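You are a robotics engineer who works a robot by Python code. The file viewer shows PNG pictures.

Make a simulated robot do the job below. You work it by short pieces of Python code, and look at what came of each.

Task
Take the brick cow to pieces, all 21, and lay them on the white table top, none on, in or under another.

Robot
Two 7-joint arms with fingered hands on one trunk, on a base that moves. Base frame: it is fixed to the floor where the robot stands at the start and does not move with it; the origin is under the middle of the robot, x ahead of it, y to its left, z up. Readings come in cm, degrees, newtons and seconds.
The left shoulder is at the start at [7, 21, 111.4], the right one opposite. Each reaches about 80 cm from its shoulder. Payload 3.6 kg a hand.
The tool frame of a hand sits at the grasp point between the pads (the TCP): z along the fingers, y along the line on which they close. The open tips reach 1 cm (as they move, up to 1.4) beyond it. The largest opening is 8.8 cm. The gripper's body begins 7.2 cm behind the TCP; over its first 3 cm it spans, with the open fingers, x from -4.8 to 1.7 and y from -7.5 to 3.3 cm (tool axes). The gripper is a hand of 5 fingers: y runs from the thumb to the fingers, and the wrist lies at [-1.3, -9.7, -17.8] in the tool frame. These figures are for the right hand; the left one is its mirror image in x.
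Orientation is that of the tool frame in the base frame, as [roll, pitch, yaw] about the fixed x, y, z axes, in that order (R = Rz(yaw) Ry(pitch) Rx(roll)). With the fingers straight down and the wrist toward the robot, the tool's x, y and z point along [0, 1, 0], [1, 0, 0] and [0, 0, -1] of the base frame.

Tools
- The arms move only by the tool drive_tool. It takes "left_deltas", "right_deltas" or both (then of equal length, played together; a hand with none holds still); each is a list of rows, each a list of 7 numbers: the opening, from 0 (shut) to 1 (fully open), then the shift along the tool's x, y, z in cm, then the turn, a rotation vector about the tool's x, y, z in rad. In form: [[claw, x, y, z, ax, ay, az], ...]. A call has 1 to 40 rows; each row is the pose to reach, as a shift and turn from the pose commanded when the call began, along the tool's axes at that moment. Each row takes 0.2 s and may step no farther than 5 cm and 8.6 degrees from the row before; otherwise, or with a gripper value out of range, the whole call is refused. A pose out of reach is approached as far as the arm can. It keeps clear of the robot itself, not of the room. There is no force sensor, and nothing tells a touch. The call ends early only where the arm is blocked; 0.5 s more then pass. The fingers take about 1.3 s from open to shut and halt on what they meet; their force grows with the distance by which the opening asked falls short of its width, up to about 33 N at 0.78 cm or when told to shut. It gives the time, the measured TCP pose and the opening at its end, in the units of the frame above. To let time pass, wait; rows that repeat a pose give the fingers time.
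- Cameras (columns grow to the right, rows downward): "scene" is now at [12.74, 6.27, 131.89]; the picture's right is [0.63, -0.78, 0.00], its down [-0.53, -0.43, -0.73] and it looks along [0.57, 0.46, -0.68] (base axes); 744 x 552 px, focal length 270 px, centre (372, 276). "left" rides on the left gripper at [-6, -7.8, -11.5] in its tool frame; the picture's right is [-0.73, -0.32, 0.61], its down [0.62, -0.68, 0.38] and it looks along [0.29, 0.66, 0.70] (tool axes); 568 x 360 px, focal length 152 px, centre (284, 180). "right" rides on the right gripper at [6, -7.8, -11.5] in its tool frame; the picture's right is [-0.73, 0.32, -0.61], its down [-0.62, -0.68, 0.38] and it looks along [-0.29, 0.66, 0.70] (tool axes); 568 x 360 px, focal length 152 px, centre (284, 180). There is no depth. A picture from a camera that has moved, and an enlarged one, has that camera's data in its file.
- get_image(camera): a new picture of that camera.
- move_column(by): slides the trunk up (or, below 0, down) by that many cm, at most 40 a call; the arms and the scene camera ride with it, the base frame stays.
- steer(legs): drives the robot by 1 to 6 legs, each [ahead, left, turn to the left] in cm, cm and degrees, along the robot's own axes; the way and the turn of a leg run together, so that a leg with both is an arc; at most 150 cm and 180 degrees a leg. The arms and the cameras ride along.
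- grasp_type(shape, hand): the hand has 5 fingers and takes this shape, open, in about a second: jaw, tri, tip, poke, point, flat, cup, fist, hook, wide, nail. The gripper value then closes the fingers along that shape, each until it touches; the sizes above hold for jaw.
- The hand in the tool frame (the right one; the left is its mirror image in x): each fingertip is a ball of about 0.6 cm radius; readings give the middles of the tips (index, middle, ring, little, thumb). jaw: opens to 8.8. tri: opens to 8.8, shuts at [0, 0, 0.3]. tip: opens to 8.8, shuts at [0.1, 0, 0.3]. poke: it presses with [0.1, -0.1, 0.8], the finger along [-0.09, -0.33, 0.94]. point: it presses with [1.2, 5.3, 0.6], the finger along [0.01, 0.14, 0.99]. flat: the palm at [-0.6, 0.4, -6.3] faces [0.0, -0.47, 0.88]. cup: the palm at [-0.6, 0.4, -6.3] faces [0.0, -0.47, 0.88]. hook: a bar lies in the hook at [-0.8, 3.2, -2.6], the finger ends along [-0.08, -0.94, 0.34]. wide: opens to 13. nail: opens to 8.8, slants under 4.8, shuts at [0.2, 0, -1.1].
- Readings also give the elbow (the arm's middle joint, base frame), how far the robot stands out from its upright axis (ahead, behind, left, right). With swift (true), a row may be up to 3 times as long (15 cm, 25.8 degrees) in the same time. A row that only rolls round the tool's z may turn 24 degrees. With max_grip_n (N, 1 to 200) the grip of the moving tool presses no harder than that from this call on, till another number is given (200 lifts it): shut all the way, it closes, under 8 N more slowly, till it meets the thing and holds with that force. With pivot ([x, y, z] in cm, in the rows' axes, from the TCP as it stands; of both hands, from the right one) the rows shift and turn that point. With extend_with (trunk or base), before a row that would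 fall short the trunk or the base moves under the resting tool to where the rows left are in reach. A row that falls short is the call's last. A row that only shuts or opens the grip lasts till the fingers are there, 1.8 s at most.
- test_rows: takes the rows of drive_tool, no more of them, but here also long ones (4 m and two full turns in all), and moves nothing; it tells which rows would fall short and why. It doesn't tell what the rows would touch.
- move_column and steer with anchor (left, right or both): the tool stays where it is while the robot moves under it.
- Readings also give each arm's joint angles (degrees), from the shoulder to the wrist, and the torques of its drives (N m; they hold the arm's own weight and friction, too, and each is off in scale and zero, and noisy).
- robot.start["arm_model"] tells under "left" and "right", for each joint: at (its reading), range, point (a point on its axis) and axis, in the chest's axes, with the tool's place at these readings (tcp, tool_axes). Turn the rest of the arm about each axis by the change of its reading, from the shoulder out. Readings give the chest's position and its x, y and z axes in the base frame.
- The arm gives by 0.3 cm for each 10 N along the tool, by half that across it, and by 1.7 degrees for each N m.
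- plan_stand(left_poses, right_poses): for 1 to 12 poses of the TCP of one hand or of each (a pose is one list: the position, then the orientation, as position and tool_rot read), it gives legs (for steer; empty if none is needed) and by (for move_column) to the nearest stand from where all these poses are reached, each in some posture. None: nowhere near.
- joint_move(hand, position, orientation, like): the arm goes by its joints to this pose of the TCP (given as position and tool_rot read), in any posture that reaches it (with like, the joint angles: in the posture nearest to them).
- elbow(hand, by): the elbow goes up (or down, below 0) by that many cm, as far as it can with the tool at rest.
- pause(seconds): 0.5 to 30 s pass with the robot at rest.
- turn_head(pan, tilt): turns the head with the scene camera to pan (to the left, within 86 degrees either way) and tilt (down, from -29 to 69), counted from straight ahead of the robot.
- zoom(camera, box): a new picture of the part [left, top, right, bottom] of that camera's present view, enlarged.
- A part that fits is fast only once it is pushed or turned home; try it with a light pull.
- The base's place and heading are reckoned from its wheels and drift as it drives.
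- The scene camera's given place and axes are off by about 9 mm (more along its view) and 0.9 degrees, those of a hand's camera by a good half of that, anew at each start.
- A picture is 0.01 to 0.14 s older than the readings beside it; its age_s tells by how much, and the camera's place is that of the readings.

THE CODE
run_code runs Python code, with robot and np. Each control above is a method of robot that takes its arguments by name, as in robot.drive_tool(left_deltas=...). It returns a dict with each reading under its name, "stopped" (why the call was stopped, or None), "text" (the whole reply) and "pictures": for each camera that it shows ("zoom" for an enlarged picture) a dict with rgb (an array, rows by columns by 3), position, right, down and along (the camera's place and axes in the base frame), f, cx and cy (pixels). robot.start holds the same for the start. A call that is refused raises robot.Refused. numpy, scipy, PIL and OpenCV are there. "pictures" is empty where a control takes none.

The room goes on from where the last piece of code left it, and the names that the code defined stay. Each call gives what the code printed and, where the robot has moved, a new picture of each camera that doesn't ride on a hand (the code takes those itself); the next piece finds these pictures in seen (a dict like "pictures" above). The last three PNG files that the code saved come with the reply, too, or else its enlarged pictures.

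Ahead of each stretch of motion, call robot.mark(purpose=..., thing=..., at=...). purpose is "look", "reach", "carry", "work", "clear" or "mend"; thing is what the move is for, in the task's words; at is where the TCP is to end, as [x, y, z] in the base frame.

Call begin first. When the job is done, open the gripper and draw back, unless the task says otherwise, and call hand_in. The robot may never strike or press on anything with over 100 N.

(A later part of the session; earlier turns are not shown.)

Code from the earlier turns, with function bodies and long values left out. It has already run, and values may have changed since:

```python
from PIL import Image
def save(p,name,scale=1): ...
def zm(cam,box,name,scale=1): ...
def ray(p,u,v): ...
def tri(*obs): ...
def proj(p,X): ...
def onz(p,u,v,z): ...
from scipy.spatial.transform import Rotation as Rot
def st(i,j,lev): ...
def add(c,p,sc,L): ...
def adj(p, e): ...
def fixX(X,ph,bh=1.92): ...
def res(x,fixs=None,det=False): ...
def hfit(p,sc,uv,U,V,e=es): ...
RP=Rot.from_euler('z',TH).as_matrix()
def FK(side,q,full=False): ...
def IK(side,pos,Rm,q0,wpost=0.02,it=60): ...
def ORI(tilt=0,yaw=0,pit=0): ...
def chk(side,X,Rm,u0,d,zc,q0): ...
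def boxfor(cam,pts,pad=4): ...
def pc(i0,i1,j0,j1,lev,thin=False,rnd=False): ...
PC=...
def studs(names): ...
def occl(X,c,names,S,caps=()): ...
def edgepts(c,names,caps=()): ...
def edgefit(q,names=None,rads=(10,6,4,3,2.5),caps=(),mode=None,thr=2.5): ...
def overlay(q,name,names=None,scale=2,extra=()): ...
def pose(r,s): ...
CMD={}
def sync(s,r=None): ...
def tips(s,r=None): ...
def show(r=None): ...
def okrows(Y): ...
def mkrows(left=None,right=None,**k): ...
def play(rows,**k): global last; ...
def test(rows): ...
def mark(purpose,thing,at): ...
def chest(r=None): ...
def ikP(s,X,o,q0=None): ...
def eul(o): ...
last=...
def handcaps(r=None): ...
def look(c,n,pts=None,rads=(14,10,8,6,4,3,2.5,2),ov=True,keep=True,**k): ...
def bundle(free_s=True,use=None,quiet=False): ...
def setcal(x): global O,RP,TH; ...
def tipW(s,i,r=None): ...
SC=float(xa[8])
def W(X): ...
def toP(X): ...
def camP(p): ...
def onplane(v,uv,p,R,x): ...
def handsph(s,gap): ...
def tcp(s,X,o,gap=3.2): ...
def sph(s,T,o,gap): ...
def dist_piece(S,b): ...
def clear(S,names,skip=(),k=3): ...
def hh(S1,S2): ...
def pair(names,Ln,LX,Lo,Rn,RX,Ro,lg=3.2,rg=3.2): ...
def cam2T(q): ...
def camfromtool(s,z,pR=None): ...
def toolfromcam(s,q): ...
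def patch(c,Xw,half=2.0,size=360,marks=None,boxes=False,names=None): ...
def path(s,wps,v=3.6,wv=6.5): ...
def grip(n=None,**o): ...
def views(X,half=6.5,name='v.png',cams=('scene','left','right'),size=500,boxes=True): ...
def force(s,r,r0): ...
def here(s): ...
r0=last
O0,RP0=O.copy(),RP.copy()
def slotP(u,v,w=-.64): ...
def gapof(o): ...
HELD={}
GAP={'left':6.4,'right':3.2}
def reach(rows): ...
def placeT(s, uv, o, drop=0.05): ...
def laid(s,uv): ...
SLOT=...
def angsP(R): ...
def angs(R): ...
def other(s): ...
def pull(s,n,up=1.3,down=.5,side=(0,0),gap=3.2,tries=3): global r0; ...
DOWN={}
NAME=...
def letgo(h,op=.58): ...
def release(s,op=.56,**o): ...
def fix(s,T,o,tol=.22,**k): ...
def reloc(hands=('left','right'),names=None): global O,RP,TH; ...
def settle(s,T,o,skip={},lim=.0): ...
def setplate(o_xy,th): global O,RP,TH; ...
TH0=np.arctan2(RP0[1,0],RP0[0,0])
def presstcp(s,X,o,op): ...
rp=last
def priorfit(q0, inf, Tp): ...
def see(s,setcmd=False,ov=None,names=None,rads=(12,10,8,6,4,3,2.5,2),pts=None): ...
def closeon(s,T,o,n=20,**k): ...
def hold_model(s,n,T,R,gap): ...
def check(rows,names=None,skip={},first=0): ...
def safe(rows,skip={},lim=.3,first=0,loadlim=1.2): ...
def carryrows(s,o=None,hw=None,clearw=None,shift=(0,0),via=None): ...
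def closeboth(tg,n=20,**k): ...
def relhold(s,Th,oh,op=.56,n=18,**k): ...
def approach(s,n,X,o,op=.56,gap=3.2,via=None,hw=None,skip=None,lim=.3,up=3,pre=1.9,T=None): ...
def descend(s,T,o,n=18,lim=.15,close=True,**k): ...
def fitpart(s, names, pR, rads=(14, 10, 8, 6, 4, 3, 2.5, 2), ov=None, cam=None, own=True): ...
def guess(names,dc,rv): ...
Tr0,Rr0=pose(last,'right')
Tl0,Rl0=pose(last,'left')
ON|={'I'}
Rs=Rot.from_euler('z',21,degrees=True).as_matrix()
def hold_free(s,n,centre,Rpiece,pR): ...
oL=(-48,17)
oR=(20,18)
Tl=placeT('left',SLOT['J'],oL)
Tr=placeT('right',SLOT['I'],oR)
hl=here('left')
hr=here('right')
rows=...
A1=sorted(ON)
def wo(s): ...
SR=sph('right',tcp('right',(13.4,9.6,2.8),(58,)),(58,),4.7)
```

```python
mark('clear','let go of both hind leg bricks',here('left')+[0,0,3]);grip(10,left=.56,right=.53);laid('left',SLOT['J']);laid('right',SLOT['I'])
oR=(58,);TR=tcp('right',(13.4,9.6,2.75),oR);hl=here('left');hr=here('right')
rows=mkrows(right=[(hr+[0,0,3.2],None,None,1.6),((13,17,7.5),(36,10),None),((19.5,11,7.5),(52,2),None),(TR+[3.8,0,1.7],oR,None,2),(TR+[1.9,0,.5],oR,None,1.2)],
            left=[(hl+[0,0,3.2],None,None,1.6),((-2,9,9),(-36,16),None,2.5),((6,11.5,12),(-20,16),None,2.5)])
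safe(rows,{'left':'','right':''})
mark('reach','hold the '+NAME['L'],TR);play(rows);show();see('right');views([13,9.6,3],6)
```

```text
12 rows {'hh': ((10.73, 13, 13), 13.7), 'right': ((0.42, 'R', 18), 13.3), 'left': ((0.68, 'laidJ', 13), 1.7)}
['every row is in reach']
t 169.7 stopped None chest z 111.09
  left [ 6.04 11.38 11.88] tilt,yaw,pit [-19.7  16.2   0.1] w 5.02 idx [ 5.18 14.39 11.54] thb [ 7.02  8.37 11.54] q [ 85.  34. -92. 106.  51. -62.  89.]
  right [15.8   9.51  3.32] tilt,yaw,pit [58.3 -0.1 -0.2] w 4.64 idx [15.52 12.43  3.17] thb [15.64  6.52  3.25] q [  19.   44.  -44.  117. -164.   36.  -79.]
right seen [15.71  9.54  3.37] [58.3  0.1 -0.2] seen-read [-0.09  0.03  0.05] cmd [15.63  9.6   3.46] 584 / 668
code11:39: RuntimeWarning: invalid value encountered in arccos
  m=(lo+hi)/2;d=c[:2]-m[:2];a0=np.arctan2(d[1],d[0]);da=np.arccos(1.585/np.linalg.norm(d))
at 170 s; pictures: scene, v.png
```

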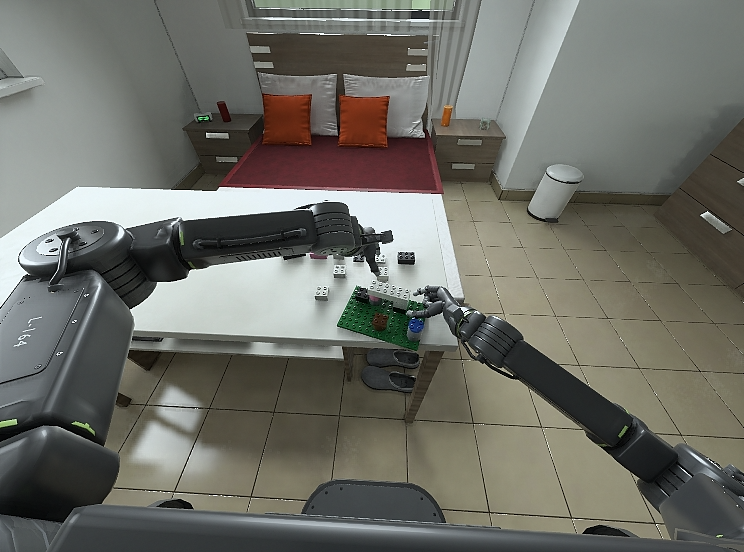

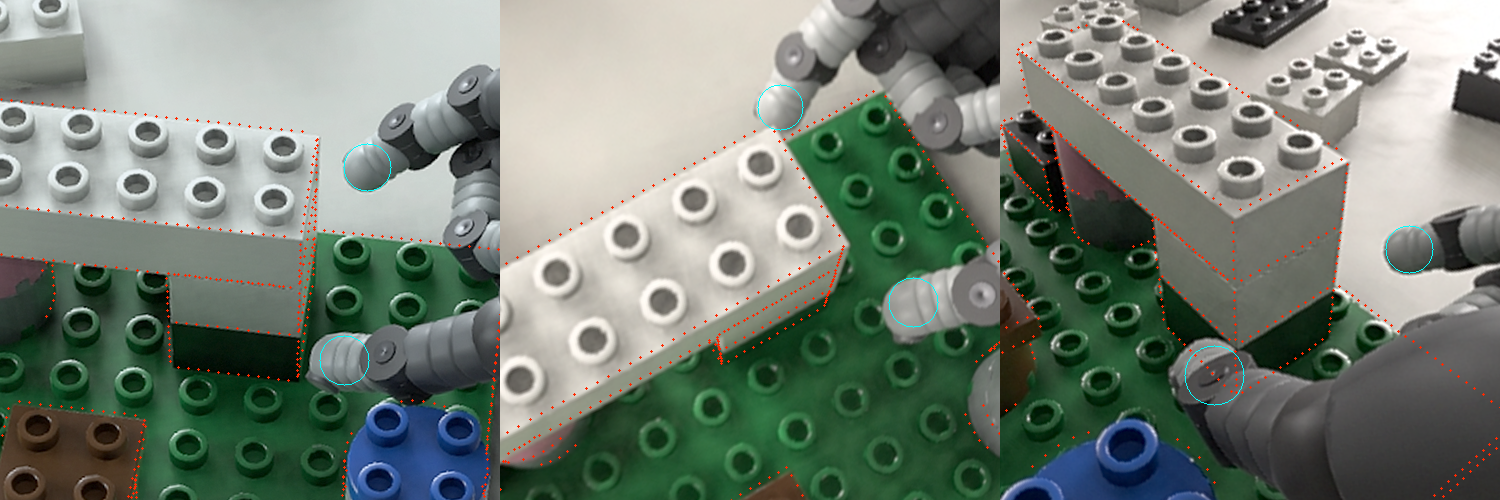

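```python
def soft(tg,n=7,lim=.1,**k):
    # last bit of the way, then a slow shut
    w={}
    for s,(T,o) in tg.items(): see(s,True,**k);w[s]=[(T,o,None,.8,1)]
    r=mkrows(**w);c=check(r)
    if min(v[0][0] for v in c.values())<lim: raise RuntimeError('tight')
    play({s:np.vstack([Y,np.r_[0,Y[-1,1:]]]) for s,Y in r.items()},max_grip_n=n)
    for s in tg: GAP[s]=3.2
soft({'right':(TR,oR)});show();reloc(('right',))
hr=here('right');o=angs(CMD['right'][1]);print(hr,o)
setplate(O0+RP0@[0,1.,0],TH0);print(here('right'),angs(CMD['right'][1]))
oL=(-20,);TL=tcp('left',(12.1,9.6,4.95),oL)-[0,0,.12]
rows=mkrows(right=[(hr,tuple(o),None,.8,7)],left=[(TL+[-.6,0,4],oL,None)]);reach(rows)
mark('mend','turn the green plate back square',hr);play(rows,max_grip_n=14);show();reloc();views([11,9.6,3],8)
```

```text
right seen [15.7   9.54  3.37] [58.2  0.1 -0.2] seen-read [-0.1   0.03  0.05] cmd [15.63  9.6   3.46] 583 / 668
3 rows {'right': ((0.37, 'R', 18), 0.0), 'hh': ((9.88, 13, 13), 4.3)}
t 172.4 stopped None chest z 111.06
  left [ 6.03 11.37 11.87] tilt,yaw,pit [-19.7  16.2   0.1] w 5.02 idx [ 5.16 14.38 11.53] thb [ 7.01  8.36 11.53] q [ 85.  34. -92. 106.  51. -62.  89.]
  right [13.73  9.63  2.88] tilt,yaw,pit [58.2 -0.1 -0.2] w 2.75 idx [13.5  11.53  2.8 ] thb [13.54  7.5   2.8 ] q [  17.   37.  -41.  115. -164.   38.  -85.]
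right seen [13.67  9.66  3.  ] [58.2  0.1 -0.2] seen-read [-0.06  0.03  0.13] cmd [13.73  9.6   2.96] 498 / 584
plate moved from start [-0.09 -0.86  0.  ] -16.26
[13.68  9.63  2.96] [58.   0.2 -0. ]
[14.16  6.51  2.96] [ 58.   -16.06  -0.  ]
['every row is in reach']
t 175.2 stopped None chest z 110.78
  left [11.49  9.55  9.09] tilt,yaw,pit [-19.7   0.1   0.1] w 5.02 idx [11.49 12.68  8.74] thb [11.6   6.39  8.75] q [ 83.  27. -93. 104.  46. -63.  95.]
  right [13.6   9.57  2.95] tilt,yaw,pit [57.8 -0.1 -0.1] w 2.68 idx [13.32 11.38  2.98] thb [13.36  7.61  2.9 ] q [  42.   44.  -63.  100. -126.   21. -109.]
left seen [11.56  9.69  9.02] [-19.7  -0.3  -0.1] seen-read [ 0.07  0.15 -0.07] cmd [11.36  9.6   9.2 ] 385 / 431
right seen [13.73  9.65  2.96] [57.7 -0.5 -0.3] seen-read [0.13 0.08 0.01] cmd [13.68  9.63  2.96] 483 / 559
plate moved from start [-0.08  0.87  0.  ] 0.43
at 175 s; pictures: scene, v.png
```

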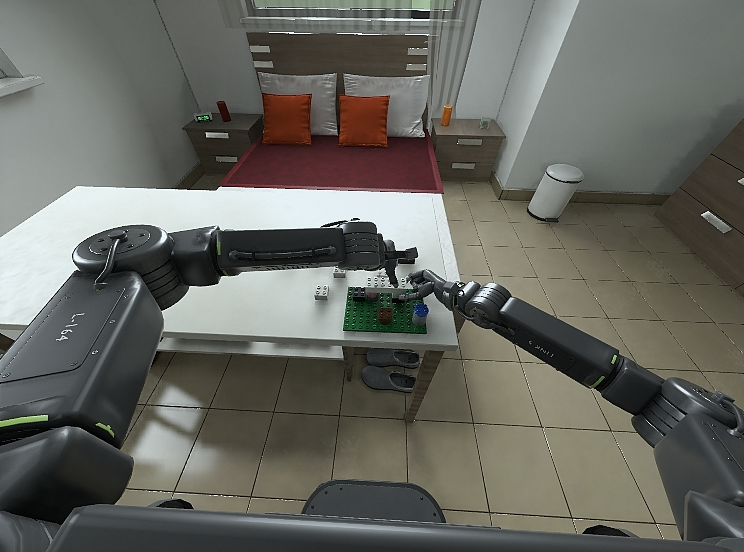

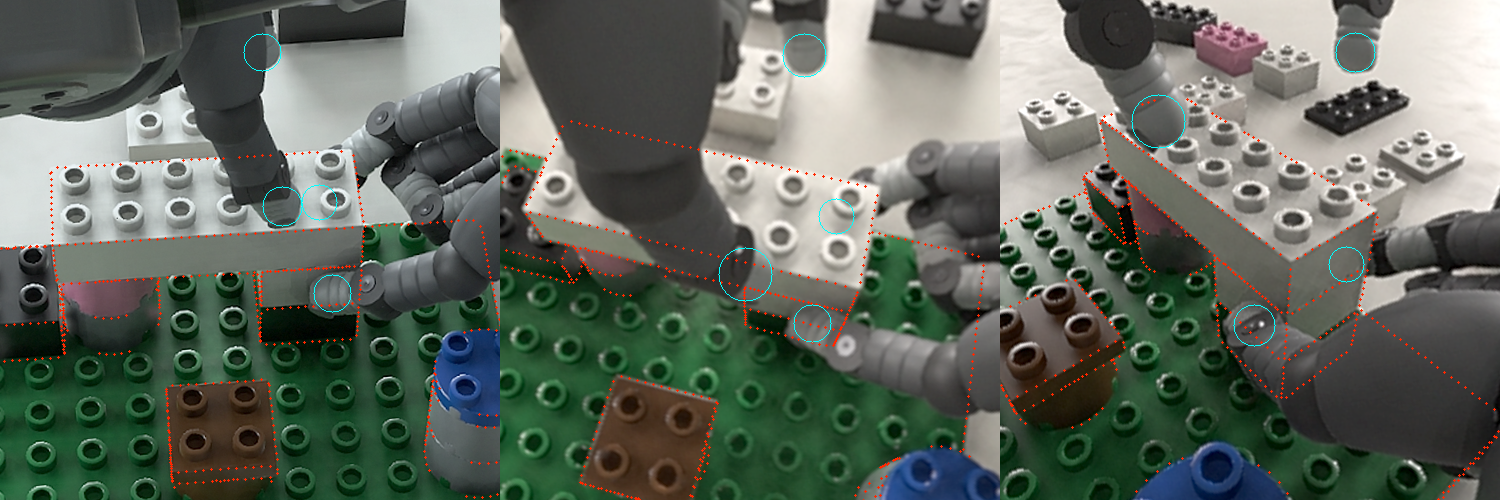

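```python
def pull(s,n,up=1.3,down=.5,side=(0,0),gap=3.2,tries=3,gn=18,dt=0,free=5):
    global r0
    r0=last;p,R=pose(last,s);h=other(s);T0=toP(p);R0=RP.T@R
    mark('work','pull off the '+NAME[n],here(s)+[0,0,up]);DOWN[h]=DOWN.get(h+'pre',0);DOWN[h+'pre']=0
    for k in range(tries):
        u_,d_,m=(up,down,7) if k==0 else (.35,.2,2);sd=np.array([*side,0])*(k==0);o=tuple(angs(CMD[s][1])+[dt,0,0]) if k==0 and dt else None
        play(mkrows(**{s:[(here(s)+[0,0,.05],None,None,1,1),(here(s)+[0,0,u_]+sd,o,None,1,m-1)],h:[(here(h)+[0,0,-d_],None,None,1,m/2),(here(h)+[0,0,-d_],None,None,1,m/2)]}),max_grip_n=gn);DOWN[h]+=d_
        f=force(s,last,r0);print('pull',k,'F',f,'holder',force(h,last,r0),'lag',here(s)-toP(pose(last,s)[0]),'w',last[s+'_grip_width'])
        if f[2]<free: break
    hold_model(s,n,T0,R0,gap);GAP[s]=gap;ON.discard(n);show()
TL=tcp('left',(12.4,9.6,4.9),oL)-[0,0,.12]
mark('reach',NAME['H'],TL);soft({'left':(TL,oL)});show()
pull('left','H',up=1.7,down=.6,side=(.2,0),dt=-5,gn=20)
views([9.6,9.6,4],7.5)
```

```text
left seen [11.55  9.7   9.01] [-19.7  -0.3  -0.1] seen-read [-0.03  0.03 -0.07] cmd [11.47  9.72  9.2 ] 412 / 452
5 rows {'left': ((0.39, 'stud', 45), 6.7), 'hh': ((1.04, 0, 2), 6.7)}
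t 178.5 stopped None chest z 110.78
  left [12.25  9.7   5.13] tilt,yaw,pit [-19.7  -0.3   0.1] w 2.56 idx [12.43 11.57  4.69] thb [12.27  7.65  4.98] q [ 78.  25. -95. 101.  40. -60.  96.]
  right [13.69  9.63  2.97] tilt,yaw,pit [57.8 -0.5 -0.1] w 2.44 idx [13.45 11.48  2.76] thb [13.42  7.61  3.01] q [  41.   44.  -63.  100. -126.   21. -109.]
pull 0 F [ 2.06  1.91 -1.92] holder [-0.65 -0.9  -5.74] lag [ 0.2   0.01 -0.22] w 2.18
t 180.4 stopped None chest z 110.71
  left [12.27  9.59  7.07] tilt,yaw,pit [-25.2   0.1   0.3] w 2.18 idx [12.35 11.38  6.76] thb [12.5   7.6   6.97] q [ 79.  27. -93. 103.  41. -57.  98.]
  right [13.68  9.78  2.66] tilt,yaw,pit [58.1 -0.7 -0.1] w 2.44 idx [13.31 11.49  2.69] thb [13.14  7.75  2.84] q [  41.   44.  -63.  100. -125.   20. -109.]
at 180 s; pictures: scene, v.png
```

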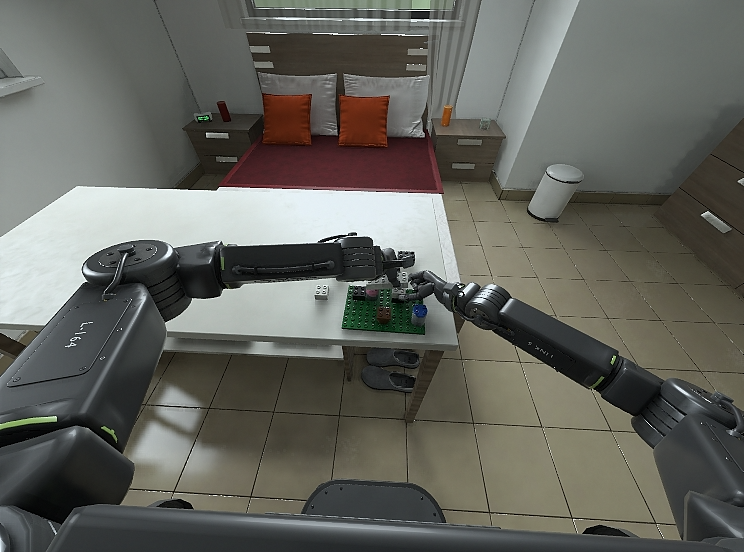

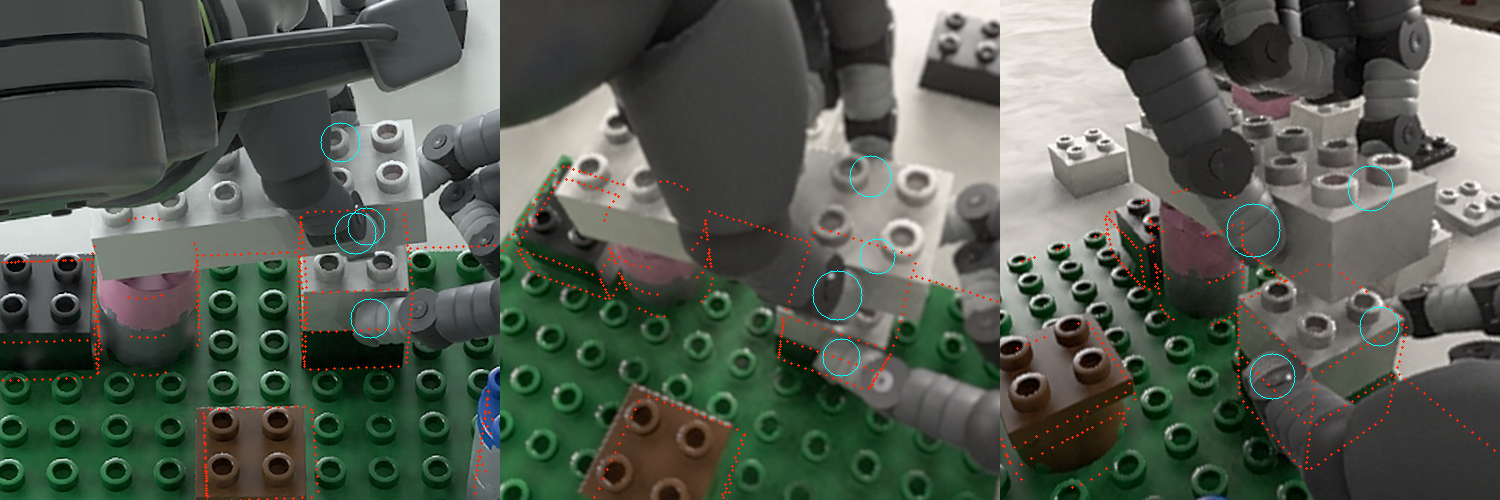

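```python
reloc(('right',))
def refit_held(s,cam=None,**k):
    n,pts,gap,cb=HELD[s];b=PC[n];p,R=pose(last,s);c=(b['lo']+b['hi'])/2
    # the stored points give the piece's pose in the tool
    g=lambda k_:np.linspace(b['lo'][k_],b['hi'][k_],int((b['hi'][k_]-b['lo'][k_])/.8)+2)
    M=np.array([[u,v,w] for u in g(0) for v in g(1) for w in(b['lo'][2],b['hi'][2]) if not b['rnd'] or np.hypot(u-c[0],v-c[1])<1.75])
    Rt=Rot.align_vectors(pts-pts.mean(0),M-M.mean(0))[0].as_matrix();Rg=R@Rt;pg=p+SC*R@pts.mean(0)-SC*Rg@M.mean(0)
    pn,Rn=fitpart(cam or s,[n],(pg,Rg),rads=(24,18,14,10,8,6,4,3,2.5,2),**k);print('guess centre',toP(pg+SC*Rg@c))
    return pn,Rn,lambda:hold_model(s,n,(p-pn)@Rn/SC,Rn.T@R,gap)
a=refit_held('left',ov='o1.png');b=refit_held('left','right',ov='o2.png')
A1=sorted(ON)
for t in(48,42): print(clear(sph('right',tcp('right',(13.3,9.6,1.15),(t,)),(t,),4.7),A1,k=4))
```

```text
right seen [13.85  9.73  2.65] [58.   1.6 -0.1] seen-read [ 0.16 -0.05 -0.  ] cmd [13.78  9.74  2.36] 394 / 449
plate moved from start [-0.35  1.08  0.  ] -1.86
left ['H'] centre [9.85 9.32 6.52] rot [-0.42 -6.7   2.96] 73 / 90
guess centre [9.85 9.26 6.49]
right ['H'] centre [9.77 9.51 6.29] rot [-0.66 -6.77  2.83] 100 / 108
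guess centre [9.85 9.26 6.49]
[(0.2, 'stud', 13), (0.41, 'R', 22), (0.54, 'U', 13), (0.55, 'S', 21)]
[(0.2, 'stud', 0), (0.55, 'U', 13), (0.56, 'R', 21), (0.75, 'O', 0)]
at 180 s; pictures: o1.png, o2.png
```

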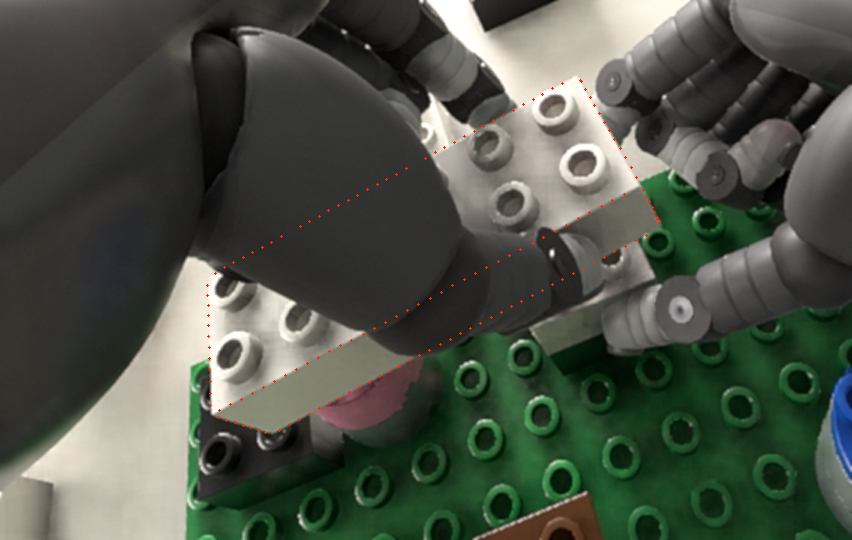

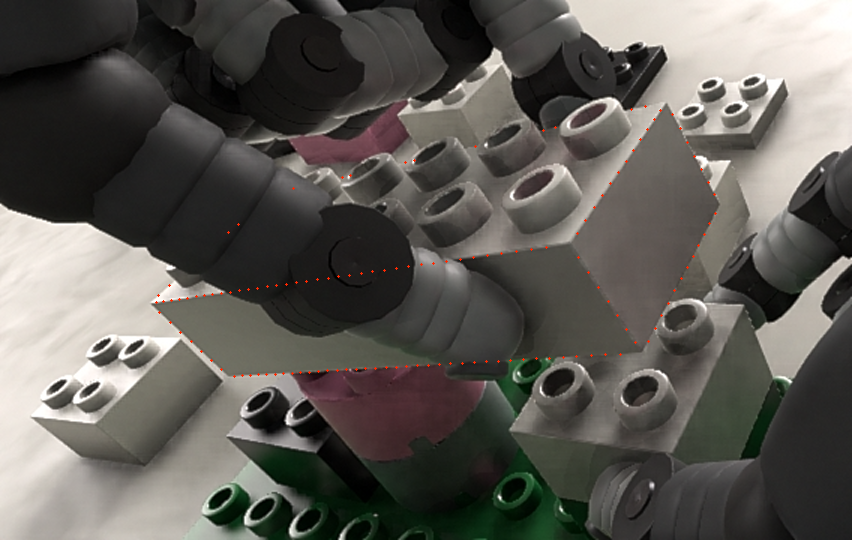

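```python
b[2]();SLOT.update(H=(-26,11),L=(-8.5,18.5),O=(-14,18.5),K=(-19.5,18.5),N=(-25,18.5),M=(-12,11),P=(-17.5,11),Q=(-6.5,4),R=(-12,4),S=(-17.5,4),T=(-23,4))
pair(sorted(ON),'L',(12.6,9.6,3.1),(-25,),'O',(13.4,9.6,1.2),(45,))
oR=(45,);TR=tcp('right',(13.4,9.6,1.15),oR)
rows,T=carryrows('left',o=(-18.5,1),hw=letgo('right',.53)+[(TR+[.4,0,.9],(49,),None,.7),(TR,oR,None,.5)]);safe(rows,{'left':'H','right':'L'},lim=.15)
mark('carry',NAME['H']+' to the table top',T);play(rows,max_grip_n=15);show()
def relhold(s,Th,oh,op=.56,n=7,**k):
    h=other(s);nm=HELD[s][0];see(h,True,**k);r=mkrows(**{h:[(Th,oh,None,.8,1)]})[h];Y=np.vstack([r,np.r_[0,r[-1,1:]]]);Z=np.zeros_like(Y);Z[:,0]=op
    mark('clear','let go of the '+NAME[nm],here(s)+[0,0,2.5]);play({h:Y,s:Z},max_grip_n=n);laid(s,SLOT[nm]);GAP[h]=3.2
Image.fromarray(np.hstack([patch('scene',W(T-[2,0,0]),7,500,marks=[])[0],patch('left',W(T-[2,0,0]),7,500,marks=[])[0],patch('right',W(TR),5,500,marks=[],boxes=True)[0]])).save('v.png')
```

```text
L (12.6, 9.6, 3.1) (-25,) [(0.47, 'L', 3), (0.51, 'stud', 59), (0.69, 'O', 0)] | O (13.4, 9.6, 1.2) (45,) [(0.2, 'stud', 13), (0.26, 'L', 14), (0.46, 'O', 3)] | hands (0.58, 0, 3)
15 rows {'hh': ((2.86, 0, 5), 0.0), 'left': ((0.53, 'table', 13), 16.7), 'load-hand': ((2.69, 154, 9), 1.0), 'leftload': ((2.58, 'stud', 20), 2.3)}
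['every row is in reach']
t 184.7 stopped None chest z 111.3
  left [-22.88   8.87   0.96] tilt,yaw,pit [-18.6   1.    0.1] w 2.25 idx [-22.87  10.66   0.63] thb [-22.69   6.86   0.76] q [ 75.  69. -98.  95.  77. -28.  37.]
  right [13.75  9.74  1.51] tilt,yaw,pit [44.9 -0.3  0.3] w 4.82 idx [13.45 12.68  1.29] thb [13.55  6.66  1.26] q [  40.   41.  -60.  103. -141.   36. -103.]
at 185 s; pictures: scene, v.png
```

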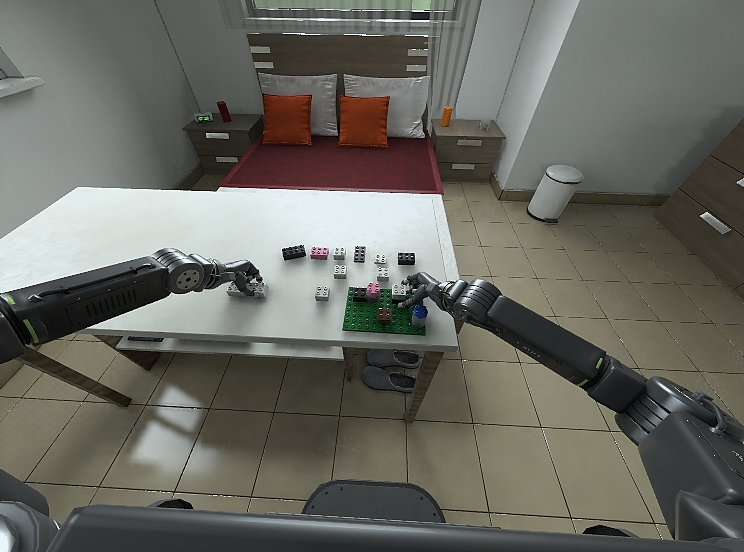

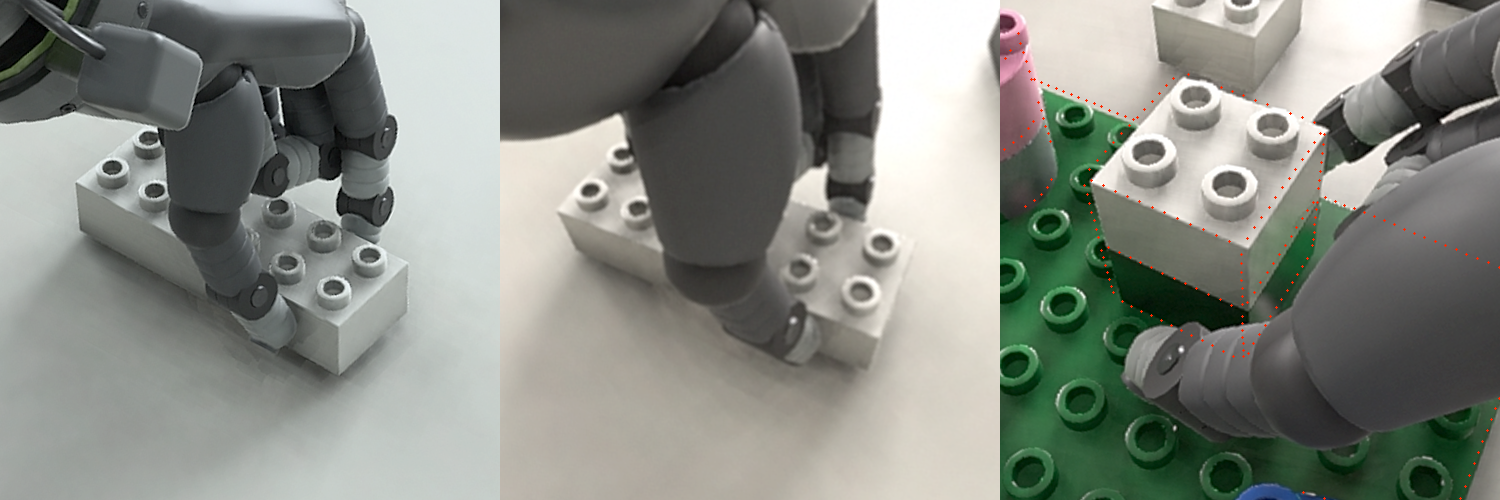

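```python
relhold('left',TR,oR);show()
oL=(-25,);TL=approach('left','L',(12.6,9.6,3.05),oL);reloc();soft({'left':(TL,oL)});show()
pull('left','L',up=1.3,down=.55);views([12.6,9.6,2.5],5.5)
```

```text
right seen [13.69  9.67  1.62] [45.  -1.   0.2] seen-read [-0.06 -0.07  0.11] cmd [13.68  9.6   1.43] 505 / 524
t 186.6 stopped None chest z 111.3
  left [-22.89   8.87   0.96] tilt,yaw,pit [-18.5   1.    0.2] w 5.06 idx [-22.84  11.9    0.58] thb [-22.69   5.73   0.68] q [ 75.  69. -98.  95.  77. -28.  37.]
  right [13.77  9.56  1.45] tilt,yaw,pit [45.   0.5 -0.4] w 2.6 idx [13.64 11.43  1.22] thb [13.56  7.35  1.28] q [  41.   41.  -61.  102. -139.   36. -104.]
13 rows {'hh': ((1.93, 0, 6), 14.7), 'left': ((0.86, 'laidH', 0), 1.3)}
['every row is in reach']
left seen [11.87  9.82  5.29] [-24.7  -0.2  -0.2] seen-read [-0.14  0.02 -0.06] cmd [12.11  9.6   5.19] 319 / 371
right seen [13.67  9.76  1.42] [45.   0.4 -0.4] seen-read [-0.18  0.17  0.02] cmd [13.68  9.6   1.43] 360 / 378
plate moved from start [-0.19  0.98  0.  ] -1.75
left seen [11.88  9.82  5.3 ] [-24.6  -0.2  -0.2] seen-read [ 0.03 -0.08 -0.05] cmd [11.95  9.69  5.19] 311 / 376
3 rows {'left': ((0.36, 'stud', 59), 4.7), 'hh': ((0.35, 0, 4), 4.3)}
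t 192.9 stopped None chest z 111.06
  left [12.43  9.58  3.34] tilt,yaw,pit [-25.1  -0.1   0.5] w 2.48 idx [12.57 11.41  3.05] thb [12.54  7.53  3.04] q [ 73.  27. -93. 100.  36. -53.  96.]
  right [13.7   9.67  1.41] tilt,yaw,pit [45.   0.4 -0.4] w 2.59 idx [13.57 11.54  1.18] thb [13.49  7.46  1.24] q [  41.   41.  -61.  102. -139.   36. -104.]
pull 0 F [ 0.01  2.51 -0.6 ] holder [-1.88  2.35 -9.37] lag [ 0.01  0.31 -0.12] w 2.08
t 194.6 stopped None chest z 110.96
  left [12.43  9.29  4.71] tilt,yaw,pit [-25.2  -0.2   0.5] w 2.08 idx [12.65 11.06  4.41] thb [12.54  7.26  4.44] q [ 75.  27. -94. 101.  38. -54.  96.]
  right [13.68  9.7   1.27] tilt,yaw,pit [45.2  0.5 -0.1] w 2.21 idx [13.41 11.4   1.02] thb [13.4   7.57  1.19] q [  41.   41.  -61.  102. -139.   36. -104.]
at 195 s; pictures: scene, v.png
```

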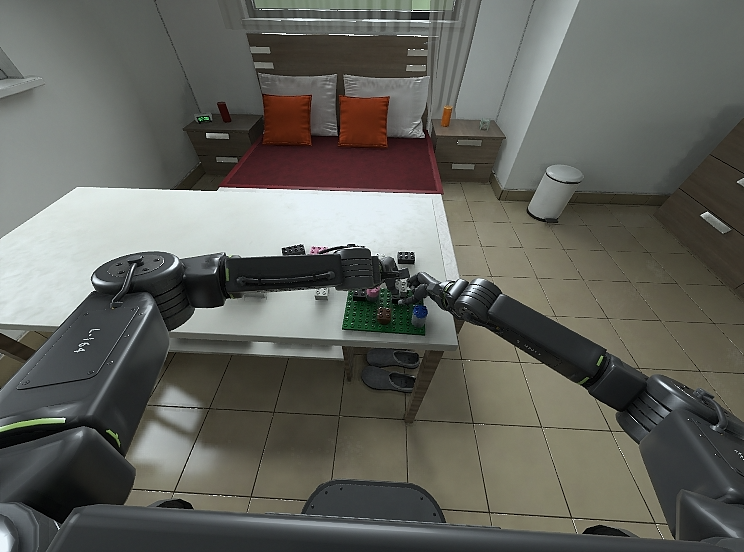

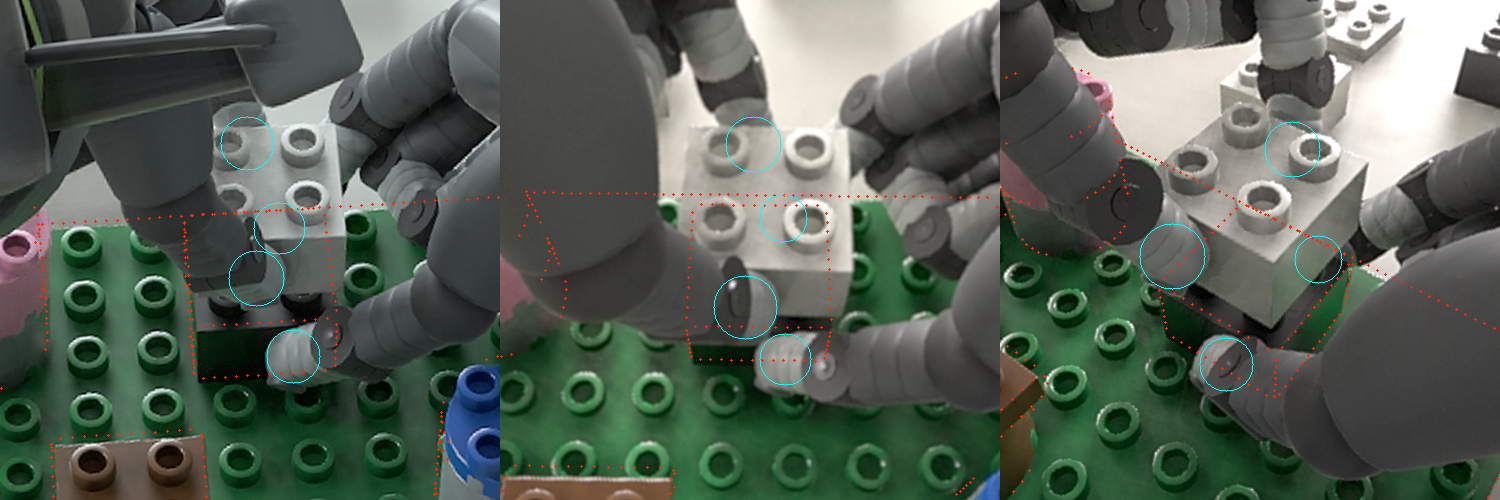

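```python
reloc(('right',))
def press2(s,X,o,op):
    S=handsph(s,gapof(op));return np.array(X,float)-ORI(*o)@((S[0,:3]+S[13,:3])/2)
oR=(47,);TR=press2('right',(16,9.6,.68),oR,.23)
SR=sph('right',TR,oR,gapof(.23));oL=(-15,);SL=sph('left',tcp('left',(13.3,9.6,1.15),oL),oL,4.8);print(clear(SR,sorted(ON),k=4),clear(SL,sorted(ON),k=4),hh(SL,SR))
rows,T=carryrows('left',o=(-22,2),hw=letgo('right',.5)+[(TR+[.3,0,1.3],oR,None,1.),(TR+[0,0,.8],oR,.23,1,3)]);safe(rows,{'left':'L','right':'O'},lim=.15)
```

```text
right seen [13.68  9.79  1.3 ] [45.2  0.6 -0.2] seen-read [0.   0.1  0.03] cmd [13.52  9.69  0.88] 287 / 316
plate moved from start [-0.2  0.9  0. ] -1.89
[(-0.02, 'stud', 14), (0.02, 'U', 13), (0.66, 'table', 13), (0.94, 'O', 13)] [(0.2, 'stud', 0), (0.5, 'K', 57), (0.54, 'U', 0), (0.8, 'O', 0)] (1.26, 84, 84)
12 rows {'hh': ((1.73, 0, 6), 0.0), 'load-hand': ((1.6, 48, 19), 1.0), 'left': ((0.61, 'table', 13), 13.7), 'leftload': ((2.01, 'laidE', 48), 9.3), 'right': ((0.42, 'O', 13), 6.7)}
['every row is in reach']
at 195 s; pictures: scene, 575_zoom.png
```

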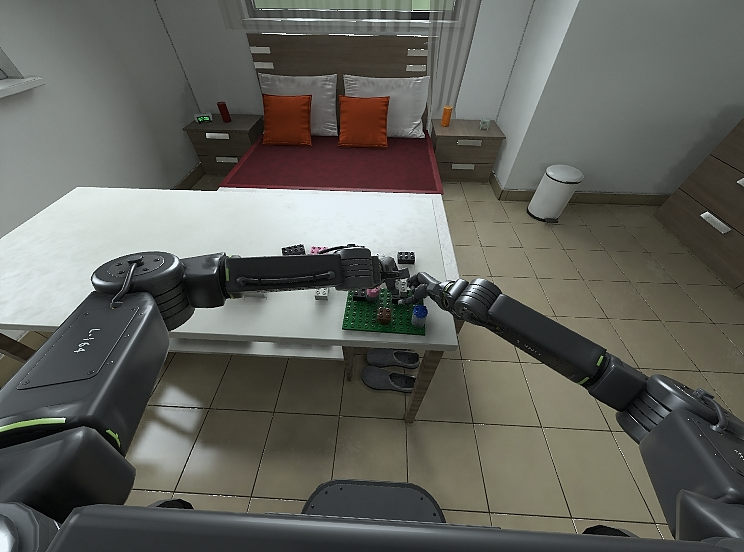

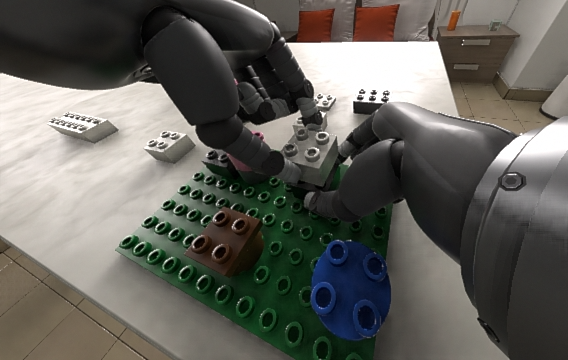

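```python
mark('carry',NAME['L']+' to the table top',T);play(rows,max_grip_n=10);show()
def relpress(s,Tp,op_,depth,op=.56):
    global rp
    h=other(s);nm=HELD[s][0];see(h,True);rp=last;Y=mkrows(**{h:[(Tp-[0,0,depth],op_,None,.35)]})[h];Z=np.zeros_like(Y);Z[:,0]=op
    mark('clear','let go of the '+NAME[nm]+'; hold the plate down',here(s)+[0,0,2.5]);play({h:Y,s:Z});laid(s,SLOT[nm]);DOWN[h+'pre']=depth;print('press',force(h,last,rp))
relpress('left',TR,oR,.5);show()
oL=(-15,);TL=approach('left','O',(13.3,9.6,1.2),oL);reloc();views([14,9.6,1.5],5.5)
```

```text
t 197.6 stopped None chest z 111.33
  left [-9.05 16.93  0.85] tilt,yaw,pit [-22.5   1.8   0.3] w 2.27 idx [-8.91 18.74  0.54] thb [-8.88 14.95  0.58] q [ 74.  46. -95.  84.  63. -32.  59.]
  right [16.45  9.55  1.63] tilt,yaw,pit [47.   0.6 -0.1] w 2.11 idx [16.24 10.93  1.51] thb [16.26  7.99  1.51] q [  41.   46.  -61.  103. -133.   31. -107.]
right seen [16.34  9.66  1.66] [47.   0.5 -0.2] seen-read [-0.11  0.11  0.03] cmd [16.27  9.65  1.73] 515 / 566
press [  0.65  -1.   -11.  ]
t 199.6 stopped None chest z 111.33
  left [-9.04 16.93  0.83] tilt,yaw,pit [-22.5   1.8   0.4] w 5.1 idx [-8.97 19.98  0.45] thb [-8.84 13.77  0.59] q [ 74.  46. -95.  84.  63. -32.  59.]
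  right [16.35  9.75  0.78] tilt,yaw,pit [47.4  0.1  0.3] w 2.08 idx [16.11 11.3   0.6 ] thb [16.19  8.02  0.7 ] q [  40.   45.  -61.  101. -135.   30. -107.]
10 rows {'hh': ((2.42, 84, 84), 11.7), 'left': ((0.91, 'laidL', 0), 1.3)}
['every row is in reach']
left seen [12.88  9.56  3.26] [-15.3   0.1   0.2] seen-read [-0.14  0.04 -0.09] cmd [13.    9.6   3.36] 338 / 400
right seen [16.24  9.74  0.92] [47.3  0.2  0.3] seen-read [-0.15  0.02  0.14] cmd [16.27  9.65  0.43] 404 / 449
plate moved from start [-0.06  0.87  0.  ] -1.88
at 203 s; pictures: scene, v.png
```

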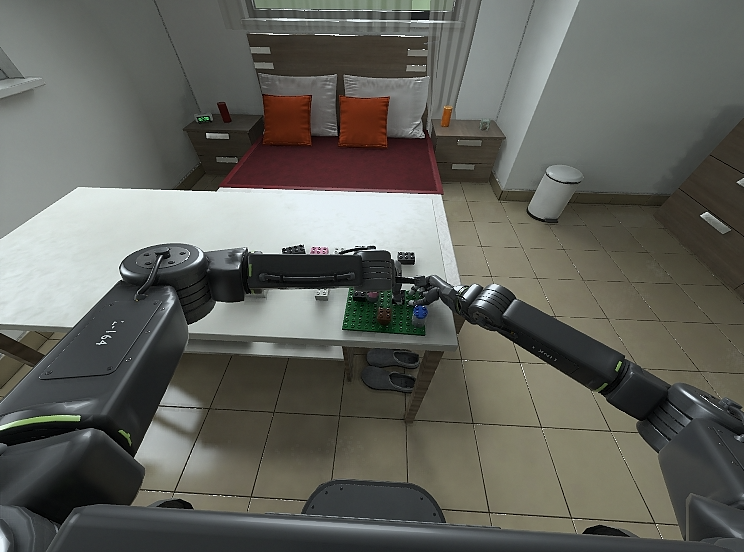

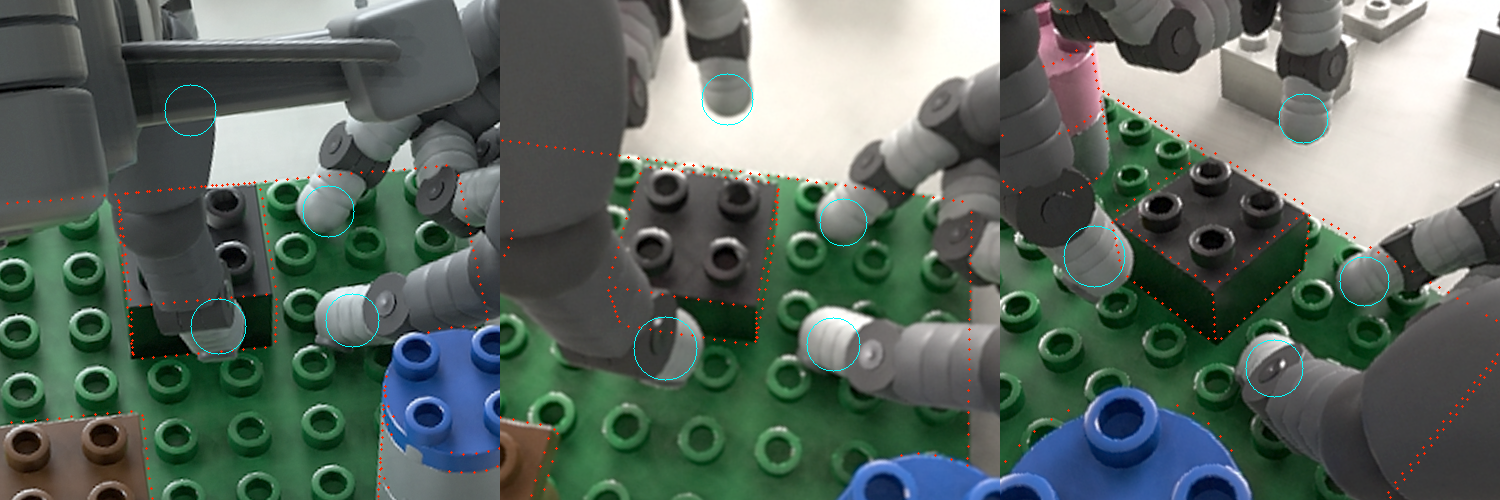

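```python
TL=tcp('left',(13.3,9.6,1.28),oL)-[0,0,.12]
soft({'left':(TL,oL)},lim=.08);show()
pull('left','O',up=1.2,down=.45,dt=-5);views([13.6,9.6,1.5],5.5)
```

```text
left seen [12.88  9.55  3.27] [-15.4   0.1   0.3] seen-read [-0.    0.01 -0.08] cmd [12.86  9.63  3.36] 346 / 405
3 rows {'left': ((0.22, 'stud', 0), 4.7), 'hh': ((1.27, 84, 84), 4.3)}
t 205.6 stopped None chest z 111.23
  left [13.1   9.76  1.56] tilt,yaw,pit [-14.8  -0.1   0.4] w 2.65 idx [13.19 11.67  1.33] thb [13.14  7.65  1.38] q [ 76.  20. -97.  95.  37. -61.  94.]
  right [16.29  9.87  0.6 ] tilt,yaw,pit [47.1  0.2  0.3] w 1.75 idx [16.04 10.89  0.52] thb [16.03  8.6   0.62] q [  40.   45.  -61.  102. -135.   30. -107.]
pull 0 F [-1.2  -1.1   1.38] holder [ 0.01 -0.79 -7.49] lag [ 0.07  0.04 -0.11] w 2.15
t 207.2 stopped None chest z 111.18
  left [13.13  9.56  2.86] tilt,yaw,pit [-19.5  -0.2   0.1] w 2.15 idx [13.23 11.35  2.44] thb [13.18  7.57  2.66] q [ 75.  23. -95.  97.  38. -58.  94.]
  right [16.31  9.87  0.55] tilt,yaw,pit [47.4  0.1  0.6] w 1.9 idx [15.98 10.92  0.51] thb [16.03  8.59  0.64] q [  40.   45.  -61.  101. -135.   29. -107.]
at 207 s; pictures: scene, v.png
```

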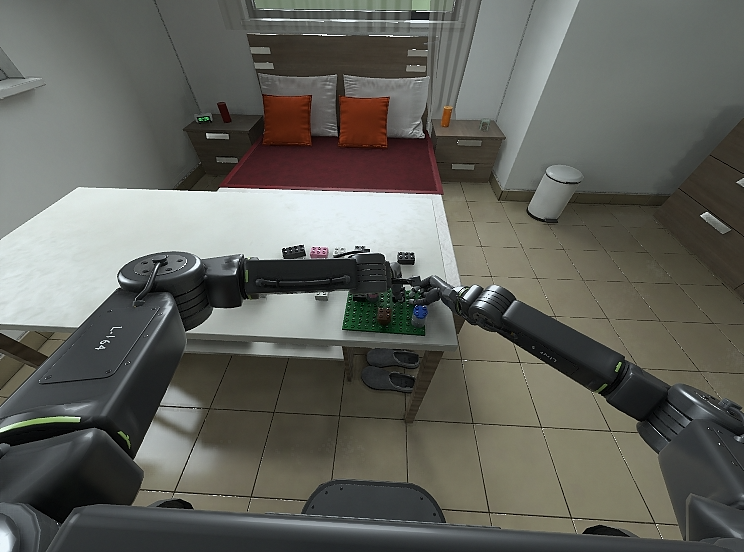

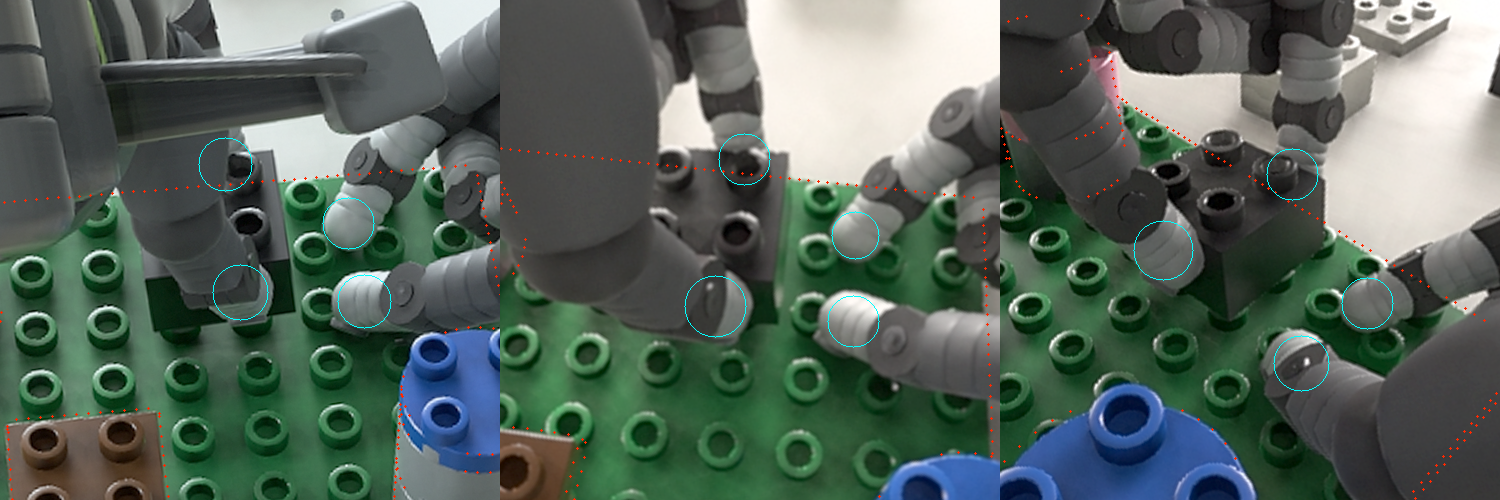

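```python
reloc(('right',));A1=sorted(ON)
pair(A1,'K',(6.4,9.6,3.2),(-28,),'N',(6.4,9.6,1.1),(48,))
def best(names,Ln,LX,Rn,RX,tl,tr,yl=(-10,0,10,20),yr=(-20,-10,0,10)):
    out=[]
    for a in tl:
        for b in tr:
            for c in yl:
                for d in yr:
                    m=[]
                    for gl in(2.6,4.6):
                        SL=sph('left',tcp('left',LX,(a,c)),(a,c),gl);SR=sph('right',tcp('right',RX,(b,d)),(b,d),2.6);m.append(hh(SL,SR)[0])
                    cl=[x for x in clear(sph('left',tcp('left',LX,(a,c)),(a,c),4.6),names,'',3)][0];cr=clear(sph('right',tcp('right',RX,(b,d)),(b,d),4.6),names,'',3)[0]
                    out.append((min(m),a,c,b,d,cl,cr))
    for o in sorted(out,key=lambda o:-min(o[0],o[5][0]+.2,o[6][0]+.2))[:4]: print(o)
best(A1,'R',(17.6,3.2,4.15),'S',(17.6,3.2,2.45),(-20,-30),(62,70))
```

```text
right seen [16.38  9.78  0.71] [47.4  0.1  0.5] seen-read [ 0.06 -0.1   0.16] cmd [16.12  9.68 -0.02] 341 / 398
plate moved from start [-0.12  0.96  0.  ] -1.86
K (6.4, 9.6, 3.2) (-28,) [(0.5, 'K', 3), (0.61, 'stud', 14), (0.78, 'N', 0)] | N (6.4, 9.6, 1.1) (48,) [(-0.21, 'stud', 74), (0.09, 'R', 74), (0.33, 'K', 14)] | hands (0.26, 0, 4)
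(0.28, -20, -10, 70, -10, (0.7, 'R', 0), (0.52, 'table', 60))
(0.28, -20, 0, 70, 0, (0.7, 'R', 0), (0.52, 'table', 60))
(0.28, -20, 10, 70, 10, (0.7, 'R', 0), (0.52, 'table', 60))
(0.28, -30, -10, 70, -10, (0.7, 'R', 0), (0.52, 'table', 60))
at 207 s; pictures: 607_zoom.png
```

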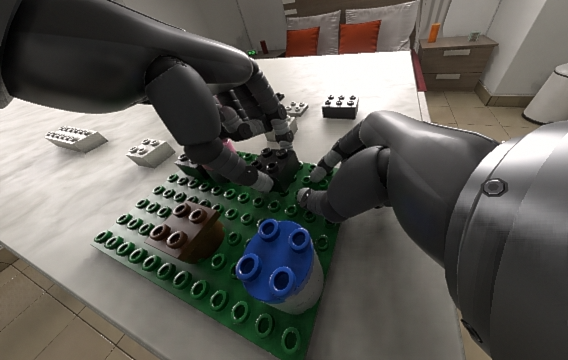

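```python
oR=(66,);TR=tcp('right',(17.6,3.2,2.5),oR);hr=here('right')
rows,T=carryrows('left',o=(-15,2),hw=[(hr+[0,0,2.2],None,None,1,2.5),((21.5,8.6,3.6),(56,),None,2),((22.6,4.2,3.4),oR,.56,2),(TR+[1.6,0,.2],oR,None,1.3)]);safe(rows,{'left':'O','right':'U'},lim=.3)
mark('carry',NAME['O']+' to the table top',T);play(rows,max_grip_n=10);show()
relhold('left',TR,oR);show()
oL=(-25,);TL=approach('left','R',(17.6,3.2,4.08),oL);reloc();show();views([17.6,3.2,3.5],4.5)
```

```text
15 rows {'hh': ((2.43, 13, 14), 0.0), 'load-hand': ((1.82, 48, 14), 1.0), 'left': ((0.63, 'table', 0), 16.7), 'right': ((0.28, 'stud', 13), 2.7), 'leftload': ((2.03, 'laidL', 48), 12.3)}
['every row is in reach']
too close right ((0.28, 'stud', 13), 2.7)
Traceback (most recent call last):
  File "code73", line 2, in <module>
    rows,T=carryrows('left',o=(-15,2),hw=[(hr+[0,0,2.2],None,None,1,2.5),((21.5,8.6,3.6),(56,),None,2),((22.6,4.2,3.4),oR,.56,2),(TR+[1.6,0,.2],oR,None,1.3)]);safe(rows,{'left':'O','right':'U'},lim=.3)
                                                                                                                                                               ~~~~^^^^^^^^^^^^^^^^^^^^^^^^^^^^^^^^^^^^^^
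  File "code45", line 35, in safe
    if not ok: raise RuntimeError('not safe')
               ^^^^^^^^^^^^^^^^^^^^^^^^^^^^^^
RuntimeError: not safe
at 207 s; pictures: scene
```

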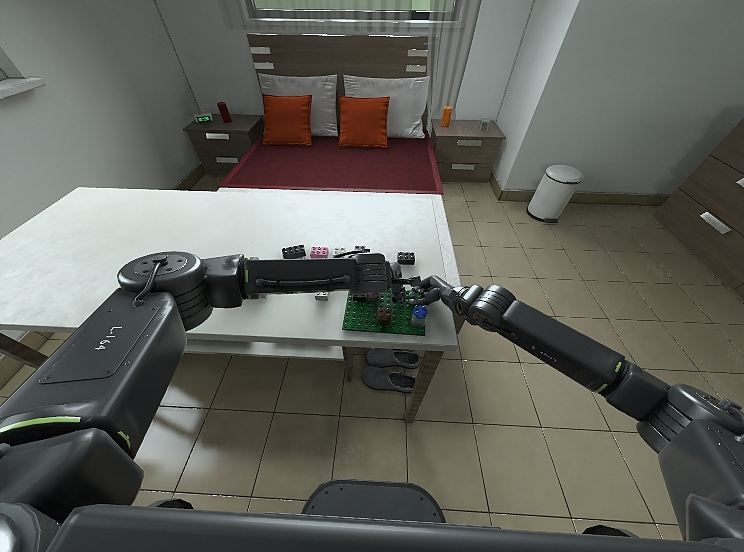

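```python
safe(rows,{'left':'O','right':'U'},lim=.5,first=4)
mark('carry',NAME['O']+' to the table top',T);play(rows,max_grip_n=10);show()
relhold('left',TR,oR);show()
oL=(-25,);TL=approach('left','R',(17.6,3.2,4.08),oL);reloc();show();views([17.6,3.2,3.5],4.5)
```

```text
15 rows {'left': ((0.63, 'table', 0), 16.7), 'right': ((0.99, 'stud', 13), 4.0), 'hh': ((4.9, 0, 6), 4.0), 'load-hand': ((3.99, 58, 5), 4.0), 'leftload': ((2.03, 'laidL', 48), 12.3)}
['every row is in reach']
t 211.2 stopped None chest z 111.02
  left [-13.86  16.99   0.99] tilt,yaw,pit [-15.    2.    0.2] w 2.33 idx [-13.86  18.78   0.58] thb [-13.71  14.94   0.64] q [ 77.  49. -96.  84.  64. -36.  53.]
  right [19.73  3.34  2.84] tilt,yaw,pit [66.1  0.2 -0. ] w 4.75 idx [19.4   6.36  2.75] thb [19.49  0.18  2.73] q [  22.   57.  -51.  111. -106.   10. -128.]
right seen [19.6   3.33  2.88] [66.1  0.2  0. ] seen-read [-0.12 -0.    0.04] cmd [19.56  3.2   2.86] 438 / 505
t 213.9 stopped None chest z 111.03
  left [-13.88  16.97   1.01] tilt,yaw,pit [-15.    2.    0.2] w 5.17 idx [-13.88  20.02   0.59] thb [-13.66  13.82   0.71] q [ 77.  49. -96.  84.  64. -36.  53.]
  right [17.89  3.23  2.47] tilt,yaw,pit [66.  -0.1 -0.2] w 2.7 idx [17.63  5.15  2.36] thb [17.73  1.21  2.38] q [  18.   52.  -46.  111. -117.   14. -121.]
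13 rows {'hh': ((1.79, 0, 4), 14.7), 'left': ((0.83, 'laidO', 13), 1.3)}
['every row is in reach']
left seen [16.76  3.32  6.36] [-24.8  -0.8   0. ] seen-read [-0.06  0.01 -0.01] cmd [17.11  3.2   6.22] 209 / 268
right seen [17.84  3.21  2.59] [66.1 -0.5 -0.2] seen-read [0.01 0.2  0.08] cmd [17.96  3.2   2.66] 349 / 373
plate moved from start [-0.13  0.8   0.  ] -1.43
t 217.8 stopped None chest z 111.07
  left [16.8   3.42  6.37] tilt,yaw,pit [-24.8  -0.7  -0. ] w 5.17 idx [17.01  6.47  5.96] thb [16.92  0.26  6.1 ] q [ 75.  23. -93. 111.  34. -66. 105.]
  right [17.81  3.11  2.51] tilt,yaw,pit [66.1 -0.6 -0.2] w 2.71 idx [17.56  5.02  2.4 ] thb [17.63  1.09  2.42] q [  18.   52.  -46.  111. -116.   14. -121.]
at 218 s; pictures: scene, v.png
```

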